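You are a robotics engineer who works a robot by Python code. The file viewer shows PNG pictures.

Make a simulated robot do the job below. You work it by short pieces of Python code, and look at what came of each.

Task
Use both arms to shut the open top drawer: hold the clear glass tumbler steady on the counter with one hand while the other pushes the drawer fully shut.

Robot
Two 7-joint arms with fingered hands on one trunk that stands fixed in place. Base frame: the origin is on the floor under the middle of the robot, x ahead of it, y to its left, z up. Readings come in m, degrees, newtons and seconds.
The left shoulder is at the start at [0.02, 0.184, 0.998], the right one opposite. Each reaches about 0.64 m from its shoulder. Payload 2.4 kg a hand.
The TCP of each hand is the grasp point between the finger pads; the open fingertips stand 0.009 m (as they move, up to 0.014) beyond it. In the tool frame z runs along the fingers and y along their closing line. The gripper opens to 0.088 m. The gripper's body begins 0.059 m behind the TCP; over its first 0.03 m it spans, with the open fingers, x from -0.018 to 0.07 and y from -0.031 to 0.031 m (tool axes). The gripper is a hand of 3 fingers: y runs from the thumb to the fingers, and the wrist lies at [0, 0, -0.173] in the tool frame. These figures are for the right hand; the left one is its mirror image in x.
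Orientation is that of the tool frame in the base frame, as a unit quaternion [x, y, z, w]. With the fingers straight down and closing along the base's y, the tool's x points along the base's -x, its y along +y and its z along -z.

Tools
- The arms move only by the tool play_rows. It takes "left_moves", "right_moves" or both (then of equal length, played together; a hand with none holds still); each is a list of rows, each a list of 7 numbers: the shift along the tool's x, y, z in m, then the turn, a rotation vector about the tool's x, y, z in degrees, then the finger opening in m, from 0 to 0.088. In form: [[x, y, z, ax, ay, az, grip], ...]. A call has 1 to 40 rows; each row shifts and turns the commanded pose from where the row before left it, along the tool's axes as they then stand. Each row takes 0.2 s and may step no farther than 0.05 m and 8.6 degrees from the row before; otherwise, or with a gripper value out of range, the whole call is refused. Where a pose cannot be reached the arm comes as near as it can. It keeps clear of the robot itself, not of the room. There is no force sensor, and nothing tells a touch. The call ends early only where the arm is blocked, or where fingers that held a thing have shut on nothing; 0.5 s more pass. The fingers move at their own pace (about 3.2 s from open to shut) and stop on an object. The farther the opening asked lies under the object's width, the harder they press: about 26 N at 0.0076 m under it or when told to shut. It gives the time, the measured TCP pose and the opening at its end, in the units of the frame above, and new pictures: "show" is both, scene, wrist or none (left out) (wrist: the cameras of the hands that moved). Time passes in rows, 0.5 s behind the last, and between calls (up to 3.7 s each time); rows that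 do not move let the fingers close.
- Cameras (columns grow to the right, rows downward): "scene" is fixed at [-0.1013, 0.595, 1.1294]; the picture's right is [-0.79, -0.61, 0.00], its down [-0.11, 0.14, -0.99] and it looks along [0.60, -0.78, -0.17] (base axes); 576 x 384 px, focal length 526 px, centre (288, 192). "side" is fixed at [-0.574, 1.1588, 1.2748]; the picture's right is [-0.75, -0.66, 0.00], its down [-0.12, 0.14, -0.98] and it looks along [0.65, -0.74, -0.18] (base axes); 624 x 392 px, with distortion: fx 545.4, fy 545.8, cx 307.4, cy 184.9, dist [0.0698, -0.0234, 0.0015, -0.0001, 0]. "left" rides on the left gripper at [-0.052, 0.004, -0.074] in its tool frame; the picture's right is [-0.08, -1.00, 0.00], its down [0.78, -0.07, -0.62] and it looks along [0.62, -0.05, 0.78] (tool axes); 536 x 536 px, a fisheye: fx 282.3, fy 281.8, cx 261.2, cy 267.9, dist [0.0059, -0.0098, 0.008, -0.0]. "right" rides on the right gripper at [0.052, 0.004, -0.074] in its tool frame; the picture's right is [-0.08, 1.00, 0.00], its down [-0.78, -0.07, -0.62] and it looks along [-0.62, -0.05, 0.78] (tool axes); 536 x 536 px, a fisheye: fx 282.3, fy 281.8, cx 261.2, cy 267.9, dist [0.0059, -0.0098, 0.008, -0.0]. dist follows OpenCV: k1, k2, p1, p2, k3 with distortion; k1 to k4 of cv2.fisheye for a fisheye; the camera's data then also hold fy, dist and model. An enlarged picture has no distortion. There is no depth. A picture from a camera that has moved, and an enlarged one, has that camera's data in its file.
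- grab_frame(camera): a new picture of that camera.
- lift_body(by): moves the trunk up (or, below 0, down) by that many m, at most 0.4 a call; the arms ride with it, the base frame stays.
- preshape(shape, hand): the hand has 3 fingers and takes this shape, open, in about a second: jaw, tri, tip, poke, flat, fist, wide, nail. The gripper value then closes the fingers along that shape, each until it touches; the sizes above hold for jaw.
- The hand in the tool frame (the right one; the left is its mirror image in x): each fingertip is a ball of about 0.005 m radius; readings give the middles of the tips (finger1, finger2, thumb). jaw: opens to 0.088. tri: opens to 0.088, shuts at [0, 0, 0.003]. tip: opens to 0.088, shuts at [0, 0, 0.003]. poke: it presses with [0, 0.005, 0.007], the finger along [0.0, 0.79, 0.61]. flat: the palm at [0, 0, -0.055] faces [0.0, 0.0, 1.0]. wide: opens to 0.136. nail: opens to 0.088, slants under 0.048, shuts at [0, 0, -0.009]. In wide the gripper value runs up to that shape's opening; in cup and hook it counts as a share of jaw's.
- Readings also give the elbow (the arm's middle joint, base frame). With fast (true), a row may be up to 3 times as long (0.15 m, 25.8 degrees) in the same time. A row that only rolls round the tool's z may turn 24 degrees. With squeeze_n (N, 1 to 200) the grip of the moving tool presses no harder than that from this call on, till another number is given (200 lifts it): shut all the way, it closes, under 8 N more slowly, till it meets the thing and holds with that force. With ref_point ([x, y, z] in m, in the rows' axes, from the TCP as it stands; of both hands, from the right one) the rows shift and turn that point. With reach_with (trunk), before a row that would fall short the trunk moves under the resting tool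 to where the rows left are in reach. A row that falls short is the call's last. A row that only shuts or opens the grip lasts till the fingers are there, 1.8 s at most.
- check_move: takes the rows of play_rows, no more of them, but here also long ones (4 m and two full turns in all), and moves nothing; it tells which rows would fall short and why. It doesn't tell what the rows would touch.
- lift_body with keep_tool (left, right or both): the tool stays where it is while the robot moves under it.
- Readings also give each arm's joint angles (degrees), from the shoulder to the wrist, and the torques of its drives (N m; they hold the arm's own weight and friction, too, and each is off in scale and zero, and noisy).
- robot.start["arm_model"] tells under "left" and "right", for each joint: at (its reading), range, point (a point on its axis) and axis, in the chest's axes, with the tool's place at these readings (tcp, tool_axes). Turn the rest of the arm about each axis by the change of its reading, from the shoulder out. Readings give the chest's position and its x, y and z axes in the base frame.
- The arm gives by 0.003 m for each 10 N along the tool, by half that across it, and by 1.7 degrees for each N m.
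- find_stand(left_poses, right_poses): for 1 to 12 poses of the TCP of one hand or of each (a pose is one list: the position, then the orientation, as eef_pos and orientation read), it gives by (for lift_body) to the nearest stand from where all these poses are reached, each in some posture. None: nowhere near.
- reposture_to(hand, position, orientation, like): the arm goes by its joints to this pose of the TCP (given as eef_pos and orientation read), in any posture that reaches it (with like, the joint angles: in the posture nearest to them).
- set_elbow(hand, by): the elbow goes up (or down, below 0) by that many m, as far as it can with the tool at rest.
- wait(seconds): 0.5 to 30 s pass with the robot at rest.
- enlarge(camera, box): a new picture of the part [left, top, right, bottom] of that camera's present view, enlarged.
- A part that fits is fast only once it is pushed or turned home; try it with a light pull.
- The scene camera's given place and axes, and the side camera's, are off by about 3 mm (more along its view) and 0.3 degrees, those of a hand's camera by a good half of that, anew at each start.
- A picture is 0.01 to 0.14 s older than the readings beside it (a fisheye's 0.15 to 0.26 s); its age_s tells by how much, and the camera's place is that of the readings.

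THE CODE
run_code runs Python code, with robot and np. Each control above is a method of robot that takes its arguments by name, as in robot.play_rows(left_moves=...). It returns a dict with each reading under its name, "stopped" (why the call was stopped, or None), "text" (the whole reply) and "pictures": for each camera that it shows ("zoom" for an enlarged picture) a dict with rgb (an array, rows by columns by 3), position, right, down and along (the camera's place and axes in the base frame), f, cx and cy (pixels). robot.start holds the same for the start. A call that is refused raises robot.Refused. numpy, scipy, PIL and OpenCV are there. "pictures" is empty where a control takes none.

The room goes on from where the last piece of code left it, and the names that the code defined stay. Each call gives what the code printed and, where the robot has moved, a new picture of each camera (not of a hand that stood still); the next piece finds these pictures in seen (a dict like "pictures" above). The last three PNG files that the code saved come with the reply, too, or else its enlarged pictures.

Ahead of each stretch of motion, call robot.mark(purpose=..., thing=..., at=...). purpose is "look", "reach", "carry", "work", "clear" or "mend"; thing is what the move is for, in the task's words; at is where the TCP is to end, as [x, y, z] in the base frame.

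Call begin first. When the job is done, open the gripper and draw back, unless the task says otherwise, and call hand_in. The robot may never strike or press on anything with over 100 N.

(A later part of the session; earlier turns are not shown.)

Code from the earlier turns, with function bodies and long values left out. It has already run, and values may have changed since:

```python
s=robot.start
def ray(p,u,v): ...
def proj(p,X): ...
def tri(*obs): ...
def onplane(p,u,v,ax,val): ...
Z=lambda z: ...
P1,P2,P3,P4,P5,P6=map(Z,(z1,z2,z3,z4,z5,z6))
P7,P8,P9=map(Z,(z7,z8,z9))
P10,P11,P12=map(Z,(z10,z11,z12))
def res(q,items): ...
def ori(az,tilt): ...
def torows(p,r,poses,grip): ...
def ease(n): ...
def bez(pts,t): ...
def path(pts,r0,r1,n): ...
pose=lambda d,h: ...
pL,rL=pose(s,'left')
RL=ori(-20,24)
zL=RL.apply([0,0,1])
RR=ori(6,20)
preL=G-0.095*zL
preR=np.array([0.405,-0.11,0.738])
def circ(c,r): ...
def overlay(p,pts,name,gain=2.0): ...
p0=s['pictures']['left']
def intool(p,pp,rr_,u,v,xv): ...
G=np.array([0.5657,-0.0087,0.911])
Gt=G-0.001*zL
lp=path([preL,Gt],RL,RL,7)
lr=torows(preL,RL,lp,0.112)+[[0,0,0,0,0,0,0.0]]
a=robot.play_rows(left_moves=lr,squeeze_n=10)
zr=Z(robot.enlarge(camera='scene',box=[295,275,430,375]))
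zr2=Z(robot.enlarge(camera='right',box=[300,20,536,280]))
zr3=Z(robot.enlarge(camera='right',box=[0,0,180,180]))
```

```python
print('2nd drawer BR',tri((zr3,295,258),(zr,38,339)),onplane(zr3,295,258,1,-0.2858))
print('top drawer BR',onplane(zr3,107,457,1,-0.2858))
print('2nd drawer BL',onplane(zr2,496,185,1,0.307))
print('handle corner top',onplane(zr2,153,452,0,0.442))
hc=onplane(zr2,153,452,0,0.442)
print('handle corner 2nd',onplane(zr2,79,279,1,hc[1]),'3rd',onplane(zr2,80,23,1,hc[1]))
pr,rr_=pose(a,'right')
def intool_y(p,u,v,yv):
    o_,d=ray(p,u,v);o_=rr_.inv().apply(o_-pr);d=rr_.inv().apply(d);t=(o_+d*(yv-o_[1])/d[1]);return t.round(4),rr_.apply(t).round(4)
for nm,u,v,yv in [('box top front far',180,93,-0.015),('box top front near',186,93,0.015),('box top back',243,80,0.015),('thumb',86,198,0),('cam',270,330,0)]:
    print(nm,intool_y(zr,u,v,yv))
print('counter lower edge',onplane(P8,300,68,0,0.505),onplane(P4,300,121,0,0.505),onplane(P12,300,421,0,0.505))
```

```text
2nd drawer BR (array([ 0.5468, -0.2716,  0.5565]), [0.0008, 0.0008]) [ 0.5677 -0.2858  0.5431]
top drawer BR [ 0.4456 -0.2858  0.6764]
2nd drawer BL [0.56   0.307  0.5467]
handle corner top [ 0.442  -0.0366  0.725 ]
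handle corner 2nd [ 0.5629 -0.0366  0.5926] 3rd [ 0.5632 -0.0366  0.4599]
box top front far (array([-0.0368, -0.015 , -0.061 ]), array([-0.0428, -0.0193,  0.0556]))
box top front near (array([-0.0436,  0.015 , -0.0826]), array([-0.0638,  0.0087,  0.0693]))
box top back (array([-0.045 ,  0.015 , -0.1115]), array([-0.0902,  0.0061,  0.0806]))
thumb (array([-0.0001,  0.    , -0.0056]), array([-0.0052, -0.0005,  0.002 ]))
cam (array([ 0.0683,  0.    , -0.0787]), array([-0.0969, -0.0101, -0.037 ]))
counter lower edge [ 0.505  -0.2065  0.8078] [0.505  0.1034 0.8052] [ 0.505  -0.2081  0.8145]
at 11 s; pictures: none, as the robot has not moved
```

```python
xs=[0.408,0.414,0.422,0.430,0.437,0.444,0.452,0.461,0.471,0.481,0.491,0.501,0.511,0.521,0.530,0.538,0.545,0.551,0.556,0.560,0.563,0.565,0.566]
zs=[0.734,0.727,0.720,0.716]+[0.715]*(len(xs)-4)
rp_=[(np.array([x,-0.11,z]),RR) for x,z in zip(xs,zs)]
rr=torows(preR,RR,rp_,0.0)
c=robot.check_move(right_moves=rr);print(c['text'])
if 'every row is in reach' in c['text']:
    robot.mark(purpose='work',thing='top drawer',at=[0.566,-0.11,0.715])
    a=robot.play_rows(right_moves=rr);print(a['text'])
    cR=rp_[-1][0]
    q1=Z(robot.enlarge(camera='side',box=[185,255,285,335]));overlay(q1,[],'a.png',3)
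    q2=Z(robot.enlarge(camera='scene',box=[130,180,340,384]));overlay(q2,[],'b.png',2)
    q3=robot.grab_frame(camera='right')['pictures']['right'];overlay(q3,[],'c.png',3)
```

```text
every row is in reach
right fingertips at the last pose, as now bent (base frame): [[0.508, -0.139, 0.729], [0.514, -0.14, 0.744], [0.558, -0.113, 0.718]]
t: 16.1
left_eef_pos: [0.563, -0.0103, 0.911]
left_orientation: [0.145, 0.826, -0.092, 0.537]
left_finger_gap: 0.0767
left_shape: wide
left_fingertips: [[-0.0082, 0.0438, 0.0042], [0.0078, 0.042, 0.0037], [-0.0003, -0.0409, 0.0033]]
left_joint angles: [118.9, -14.8, 13.5, 63.5, 7.9, 11.7, 77.5]
left_joint torques: [6.75, 1.59, 0.17, -2.71, -0.08, 0.49, -0.02]
left_elbow: [0.2332, 0.1172, 1.0884]
right_eef_pos: [0.5614, -0.1118, 0.7157]
right_orientation: [-0.042, 0.819, 0.027, 0.571]
right_finger_gap: 0.0001
right_shape: fist
right_fingertips: [[0.0082, -0.0232, -0.0611], [-0.0081, -0.0235, -0.061], [0.0006, 0.0013, -0.0082]]
right_joint angles: [81.1, -7.3, 2.0, 44.6, 4.4, 33.3, -96.3]
right_joint torques: [9.91, -1.29, 0.51, -3.3, -0.36, 0.5, -0.08]
right_elbow: [0.2467, -0.1561, 0.9368]
right joints allow a turn about the tool's z of: [360.0, -110.0]
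trunk travel left (down, up): [-0.211, 0.619]
chest position: [-0.002, 0.0003, 0.9988]
chest axes: [[1.0, -0.0005, 0.0009], [0.0005, 1.0, 0.0002], [-0.0009, -0.0002, 1.0]]
at 16 s; pictures: scene, right, side, a.png, b.png, c.png
```

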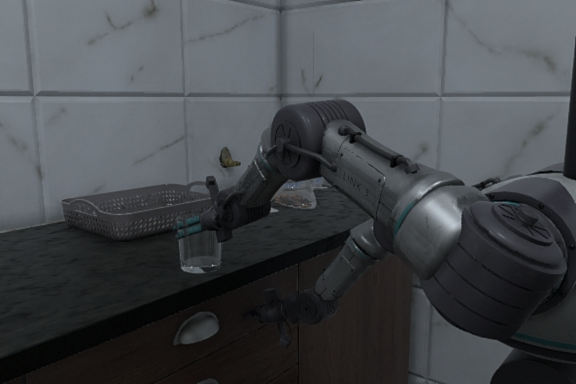

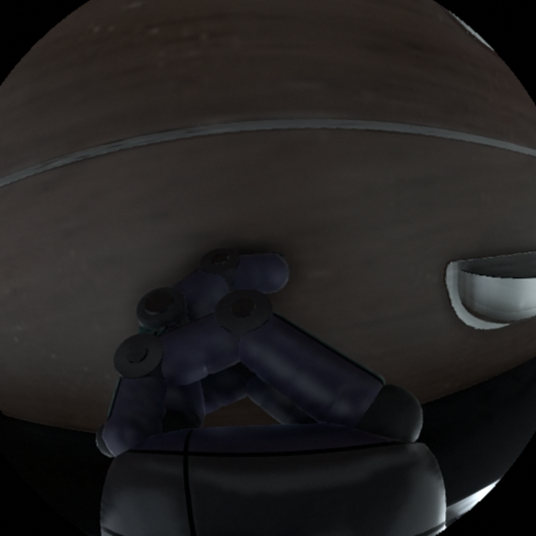

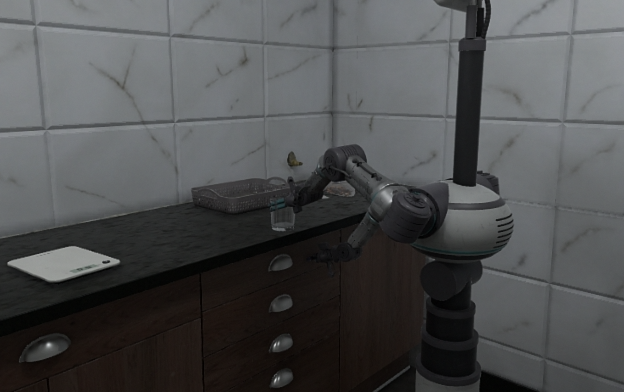

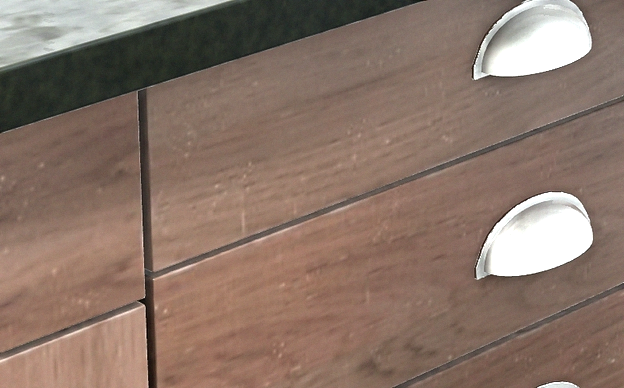

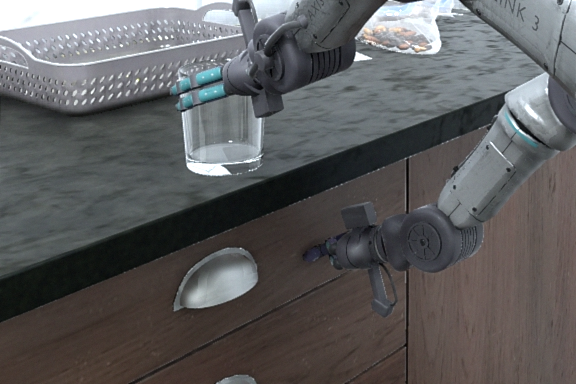

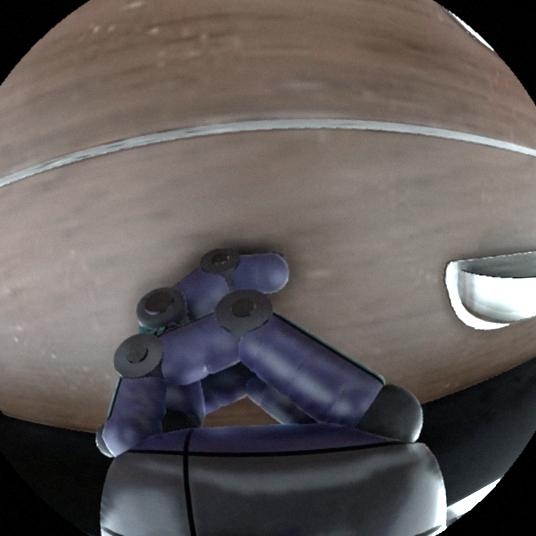

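```python
print('handles',onplane(q1,473,79,1,0.058),onplane(q1,476,279,1,0.058))
e1=Z(robot.enlarge(camera='side',box=[180,290,228,335]));overlay(e1,[],'a.png',4)
e2=Z(robot.enlarge(camera='scene',box=[270,325,330,375]));overlay(e2,[],'b.png',4)
e3=Z(robot.enlarge(camera='side',box=[240,245,320,360]));overlay(e3,[],'c.png',2)
print(e1['f'],e2['f'],e3['f'])
```

```text
handles [0.5606 0.058  0.7204] [0.5604 0.058  0.5891]
4750.8 4042.7 1864.3
at 16 s; pictures: a.png, b.png, c.png
```

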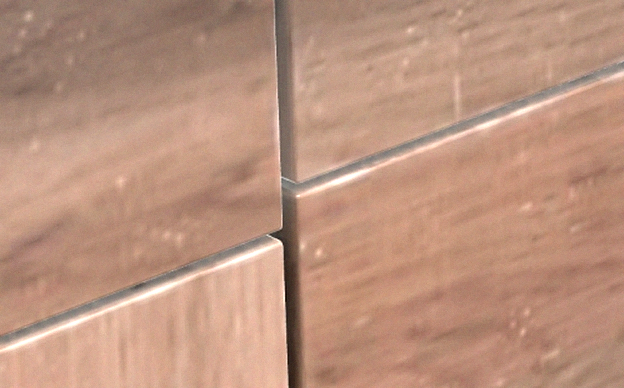

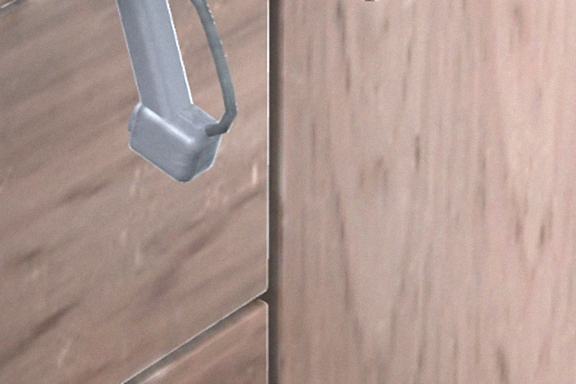

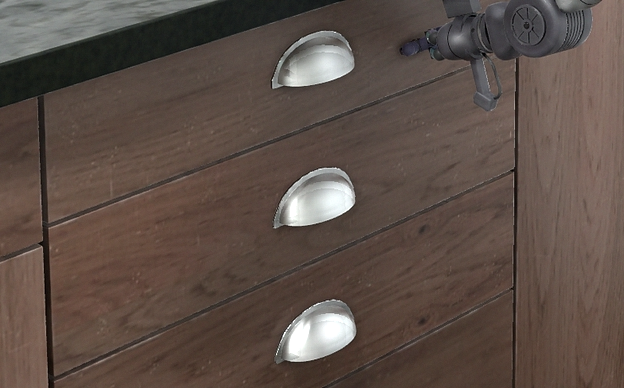

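```python
endR=np.array([0.44,-0.125,0.73])
rr=torows(cR,RR,path([cR,[0.49,-0.11,0.715],endR],RR,RR,8),0.0)
robot.mark(purpose='clear',thing='top drawer',at=[float(v) for v in endR])
a=robot.play_rows(right_moves=rr);print(a['text'])
e1=Z(robot.enlarge(camera='side',box=[180,290,228,335]));overlay(e1,[],'a.png',4)
zg=Z(robot.enlarge(camera='scene',box=[130,180,280,300]));overlay(zg,[],'b.png',1.5)
```

```text
t: 18.0
left_eef_pos: [0.5634, -0.0092, 0.9103]
left_orientation: [0.145, 0.826, -0.093, 0.536]
left_finger_gap: 0.0767
left_shape: wide
left_fingertips: [[-0.0082, 0.0438, 0.0042], [0.0078, 0.042, 0.0037], [-0.0003, -0.0409, 0.0033]]
left_joint angles: [119.3, -14.8, 13.5, 63.6, 8.0, 11.4, 77.5]
left_joint torques: [5.99, 1.72, -0.04, -2.24, 0.0, 0.25, 0.01]
left_elbow: [0.2312, 0.1165, 1.0855]
right_eef_pos: [0.44, -0.1259, 0.7314]
right_orientation: [-0.043, 0.819, 0.028, 0.571]
right_finger_gap: 0.0001
right_shape: fist
right_fingertips: [[0.0082, -0.0232, -0.0611], [-0.0081, -0.0235, -0.061], [0.0006, -0.0006, -0.0075]]
right_joint angles: [99.9, -6.5, 4.0, 101.2, 2.2, 71.3, -93.2]
right_joint torques: [5.94, 0.26, 0.21, -0.43, -0.08, 0.11, -0.03]
right_elbow: [0.2605, -0.1529, 1.0131]
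right joints allow a turn about the tool's z of: [360.0, -90.0]
trunk travel left (down, up): [-0.211, 0.619]
chest position: [-0.001, 0.0007, 0.9971]
chest axes: [[1.0, 0.0, -0.0003], [0.0, 1.0, 0.0001], [0.0003, -0.0001, 1.0]]
at 18 s; pictures: scene, right, side, a.png, b.png
```

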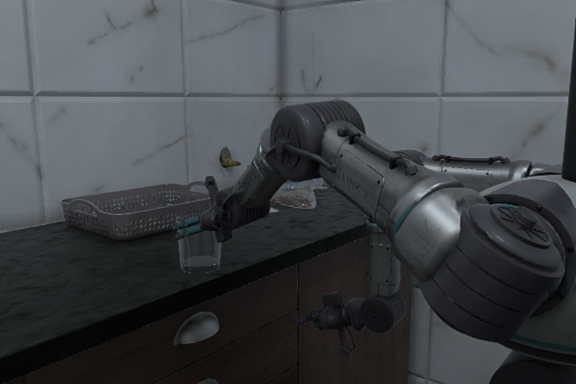

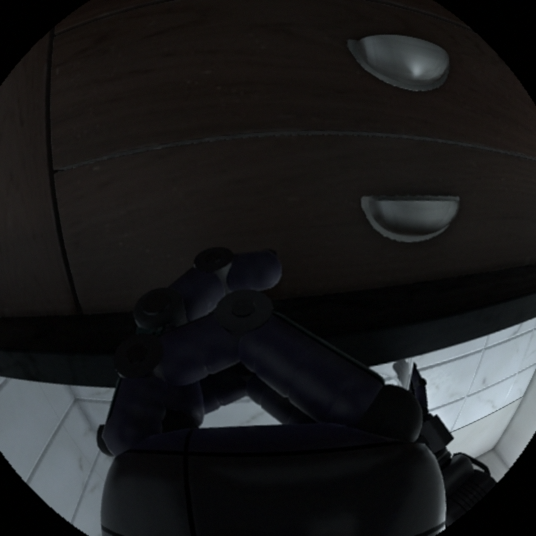

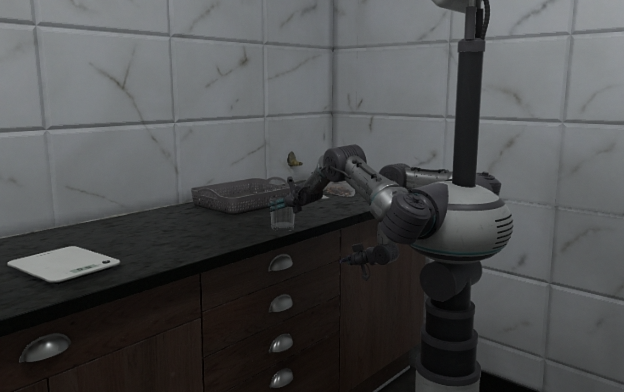

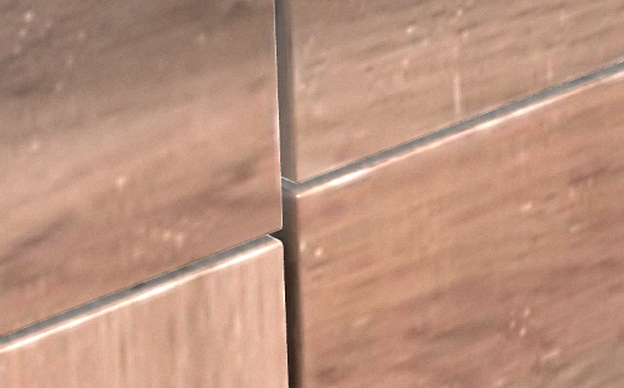

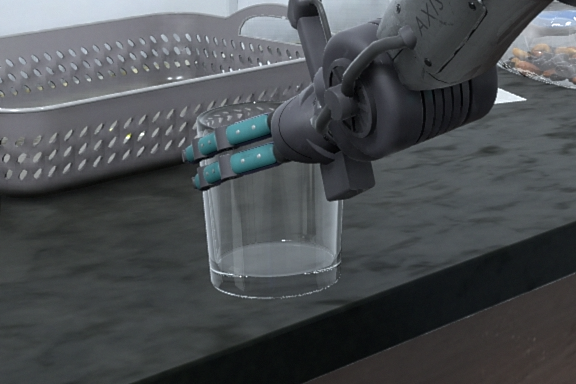

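```python
endL=Gt-0.15*zL+np.array([0,0,0.01])
lr=[[0,0,0,0,0,0,0.115]]+torows(Gt,RL,path([Gt,endL],RL,RL,9),0.115)
c=robot.check_move(left_moves=lr);print(c['text'])
if 'every row is in reach' in c['text']:
    robot.mark(purpose='clear',thing='clear glass tumbler',at=[float(v) for v in endL])
    a=robot.play_rows(left_moves=lr);print(a['stopped'])
    robot.mark(purpose='clear',thing='top drawer',at=[float(v) for v in endR])
    a=robot.preshape(shape='jaw',hand='right');print(a['text'])
    e1=Z(robot.enlarge(camera='side',box=[180,230,360,350]));overlay(e1,[],'a.png',2.5)
    zg=Z(robot.enlarge(camera='scene',box=[130,180,280,300]));overlay(zg,[],'b.png',1.5)
```

```text
every row is in reach
left fingertips at the last pose, as now bent (base frame): [[0.457, 0.077, 0.987], [0.45, 0.077, 0.973], [0.423, -0.001, 0.98]]
None
t: 22.5
left_eef_pos: [0.4346, 0.0387, 0.9804]
left_orientation: [0.144, 0.827, -0.092, 0.536]
left_finger_gap: 0.118
left_shape: wide
left_fingertips: [[-0.008, 0.0626, -0.0048], [0.0074, 0.0623, -0.0051], [0.0005, -0.062, -0.0062]]
left_joint angles: [155.8, -3.6, 20.5, 116.8, 5.4, 26.8, 80.5]
left_joint torques: [3.73, 1.57, -0.02, -2.14, -0.02, 0.26, -0.01]
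left_elbow: [0.1408, 0.1608, 1.2026]
right_eef_pos: [0.4402, -0.1259, 0.7312]
right_orientation: [-0.043, 0.819, 0.028, 0.571]
right_finger_gap: 0.0359
right_shape: jaw
right_fingertips: [[0.008, -0.0296, -0.0175], [-0.0083, -0.0293, -0.0183], [0.0004, -0.0191, 0.0087]]
right_joint angles: [99.7, -6.5, 4.0, 100.9, 2.3, 71.3, -93.2]
right_joint torques: [6.26, -0.17, 0.36, -0.29, -0.09, 0.11, -0.04]
right_elbow: [0.2605, -0.1529, 1.0131]
trunk travel left (down, up): [-0.211, 0.619]
chest position: [0.0002, 0.0001, 0.9976]
chest axes: [[1.0, 0.0, -0.0003], [0.0, 1.0, 0.0], [0.0003, 0.0, 1.0]]
at 23 s; pictures: scene, right, left, side, a.png, b.png
```

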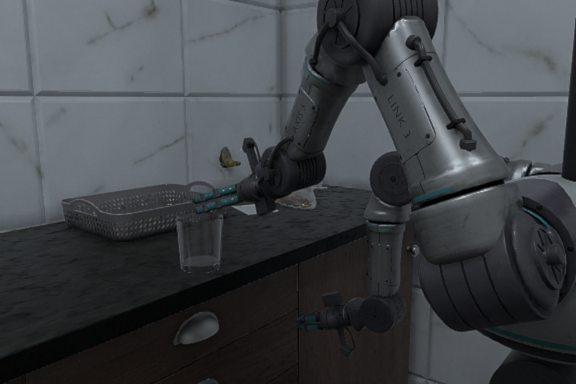

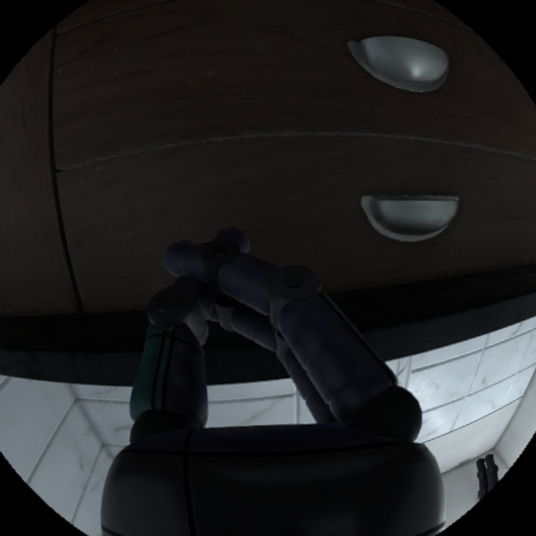

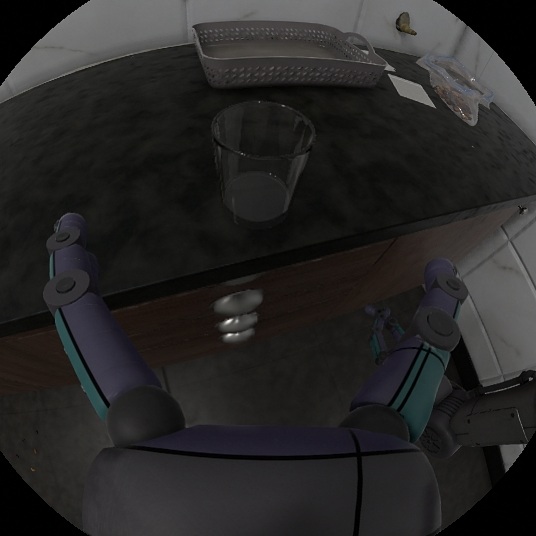

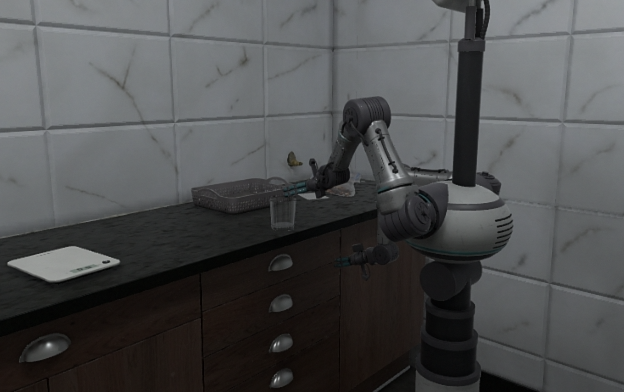

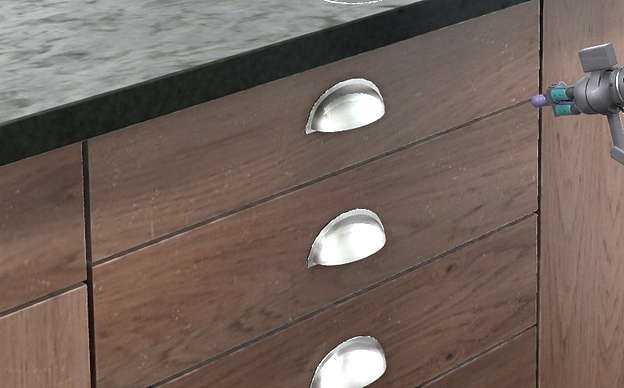

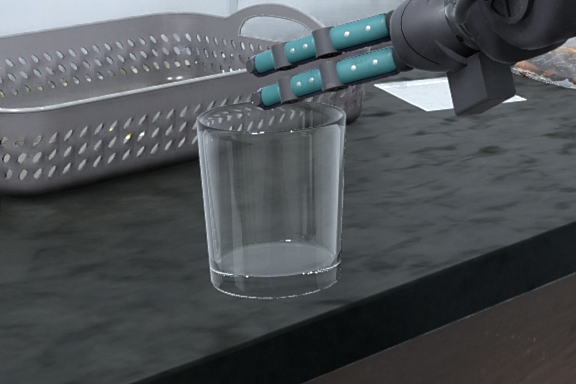

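```python
g=robot.grab_frame(camera='right');print(g['text'])
overlay(g['pictures']['right'],[],'a.png',3)
zr=Z(robot.enlarge(camera='left',box=[340,285,430,375]));overlay(zr,[],'b.png',3)
```

```text
taken
at 23 s; pictures: a.png, b.png
```

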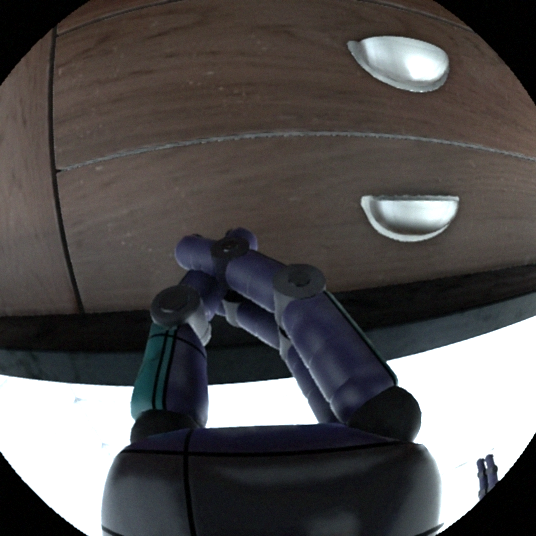

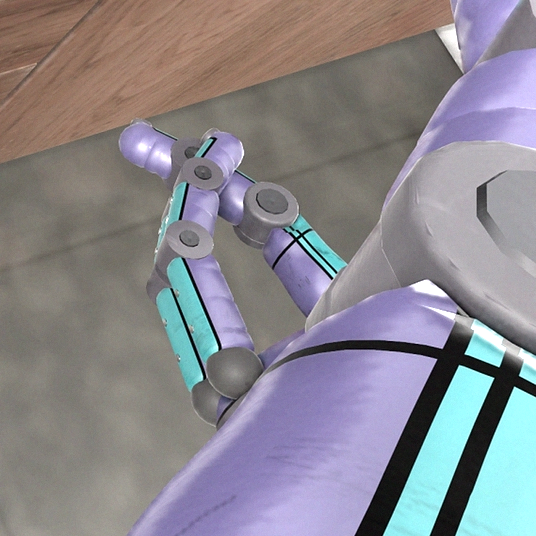

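```python
a=robot.wait(seconds=1.0);print(a['text'])
```

```text
t: 24.1
left_eef_pos: [0.4346, 0.0387, 0.9805]
left_orientation: [0.144, 0.827, -0.092, 0.536]
left_finger_gap: 0.118
left_shape: wide
left_fingertips: [[-0.008, 0.0626, -0.0048], [0.0074, 0.0623, -0.0051], [0.0005, -0.062, -0.0062]]
left_joint angles: [155.8, -3.6, 20.5, 116.8, 5.4, 26.8, 80.5]
left_joint torques: [3.67, 1.71, 0.07, -2.1, -0.03, 0.3, 0.01]
left_elbow: [0.1408, 0.1608, 1.2026]
right_eef_pos: [0.4402, -0.1259, 0.7312]
right_orientation: [-0.043, 0.819, 0.028, 0.571]
right_finger_gap: 0.0876
right_shape: jaw
right_fingertips: [[0.0083, 0.0508, 0.0044], [-0.0075, 0.0498, 0.0039], [-0.0001, -0.0512, 0.0022]]
right_joint angles: [99.7, -6.5, 4.0, 100.9, 2.3, 71.3, -93.2]
right_joint torques: [6.33, -0.16, 0.24, -0.41, -0.07, 0.12, -0.03]
right_elbow: [0.2605, -0.1529, 1.0131]
trunk travel left (down, up): [-0.211, 0.619]
chest position: [0.0002, 0.0001, 0.9976]
chest axes: [[1.0, 0.0, -0.0003], [0.0, 1.0, 0.0], [0.0003, 0.0, 1.0]]
at 24 s; pictures: scene, right, side
```

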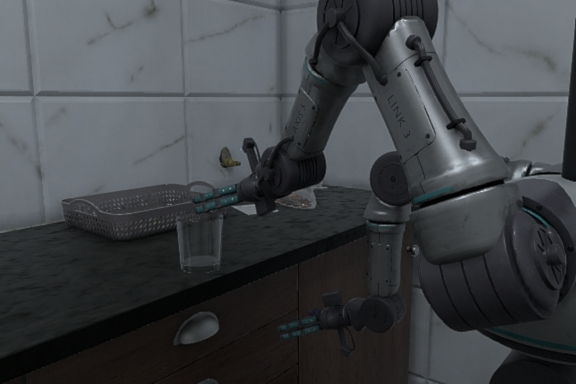

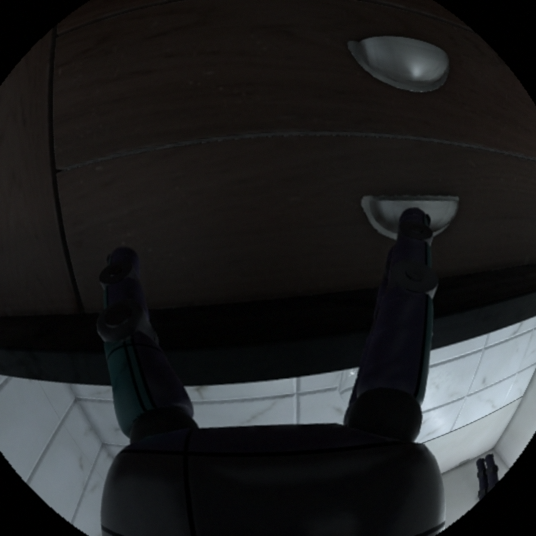

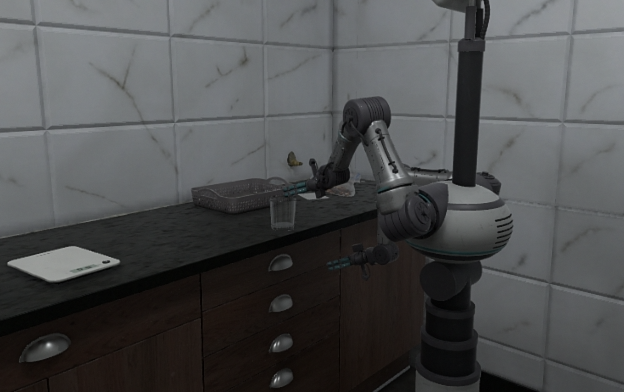

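Request:
hand_in()

```text
Handed in.
```

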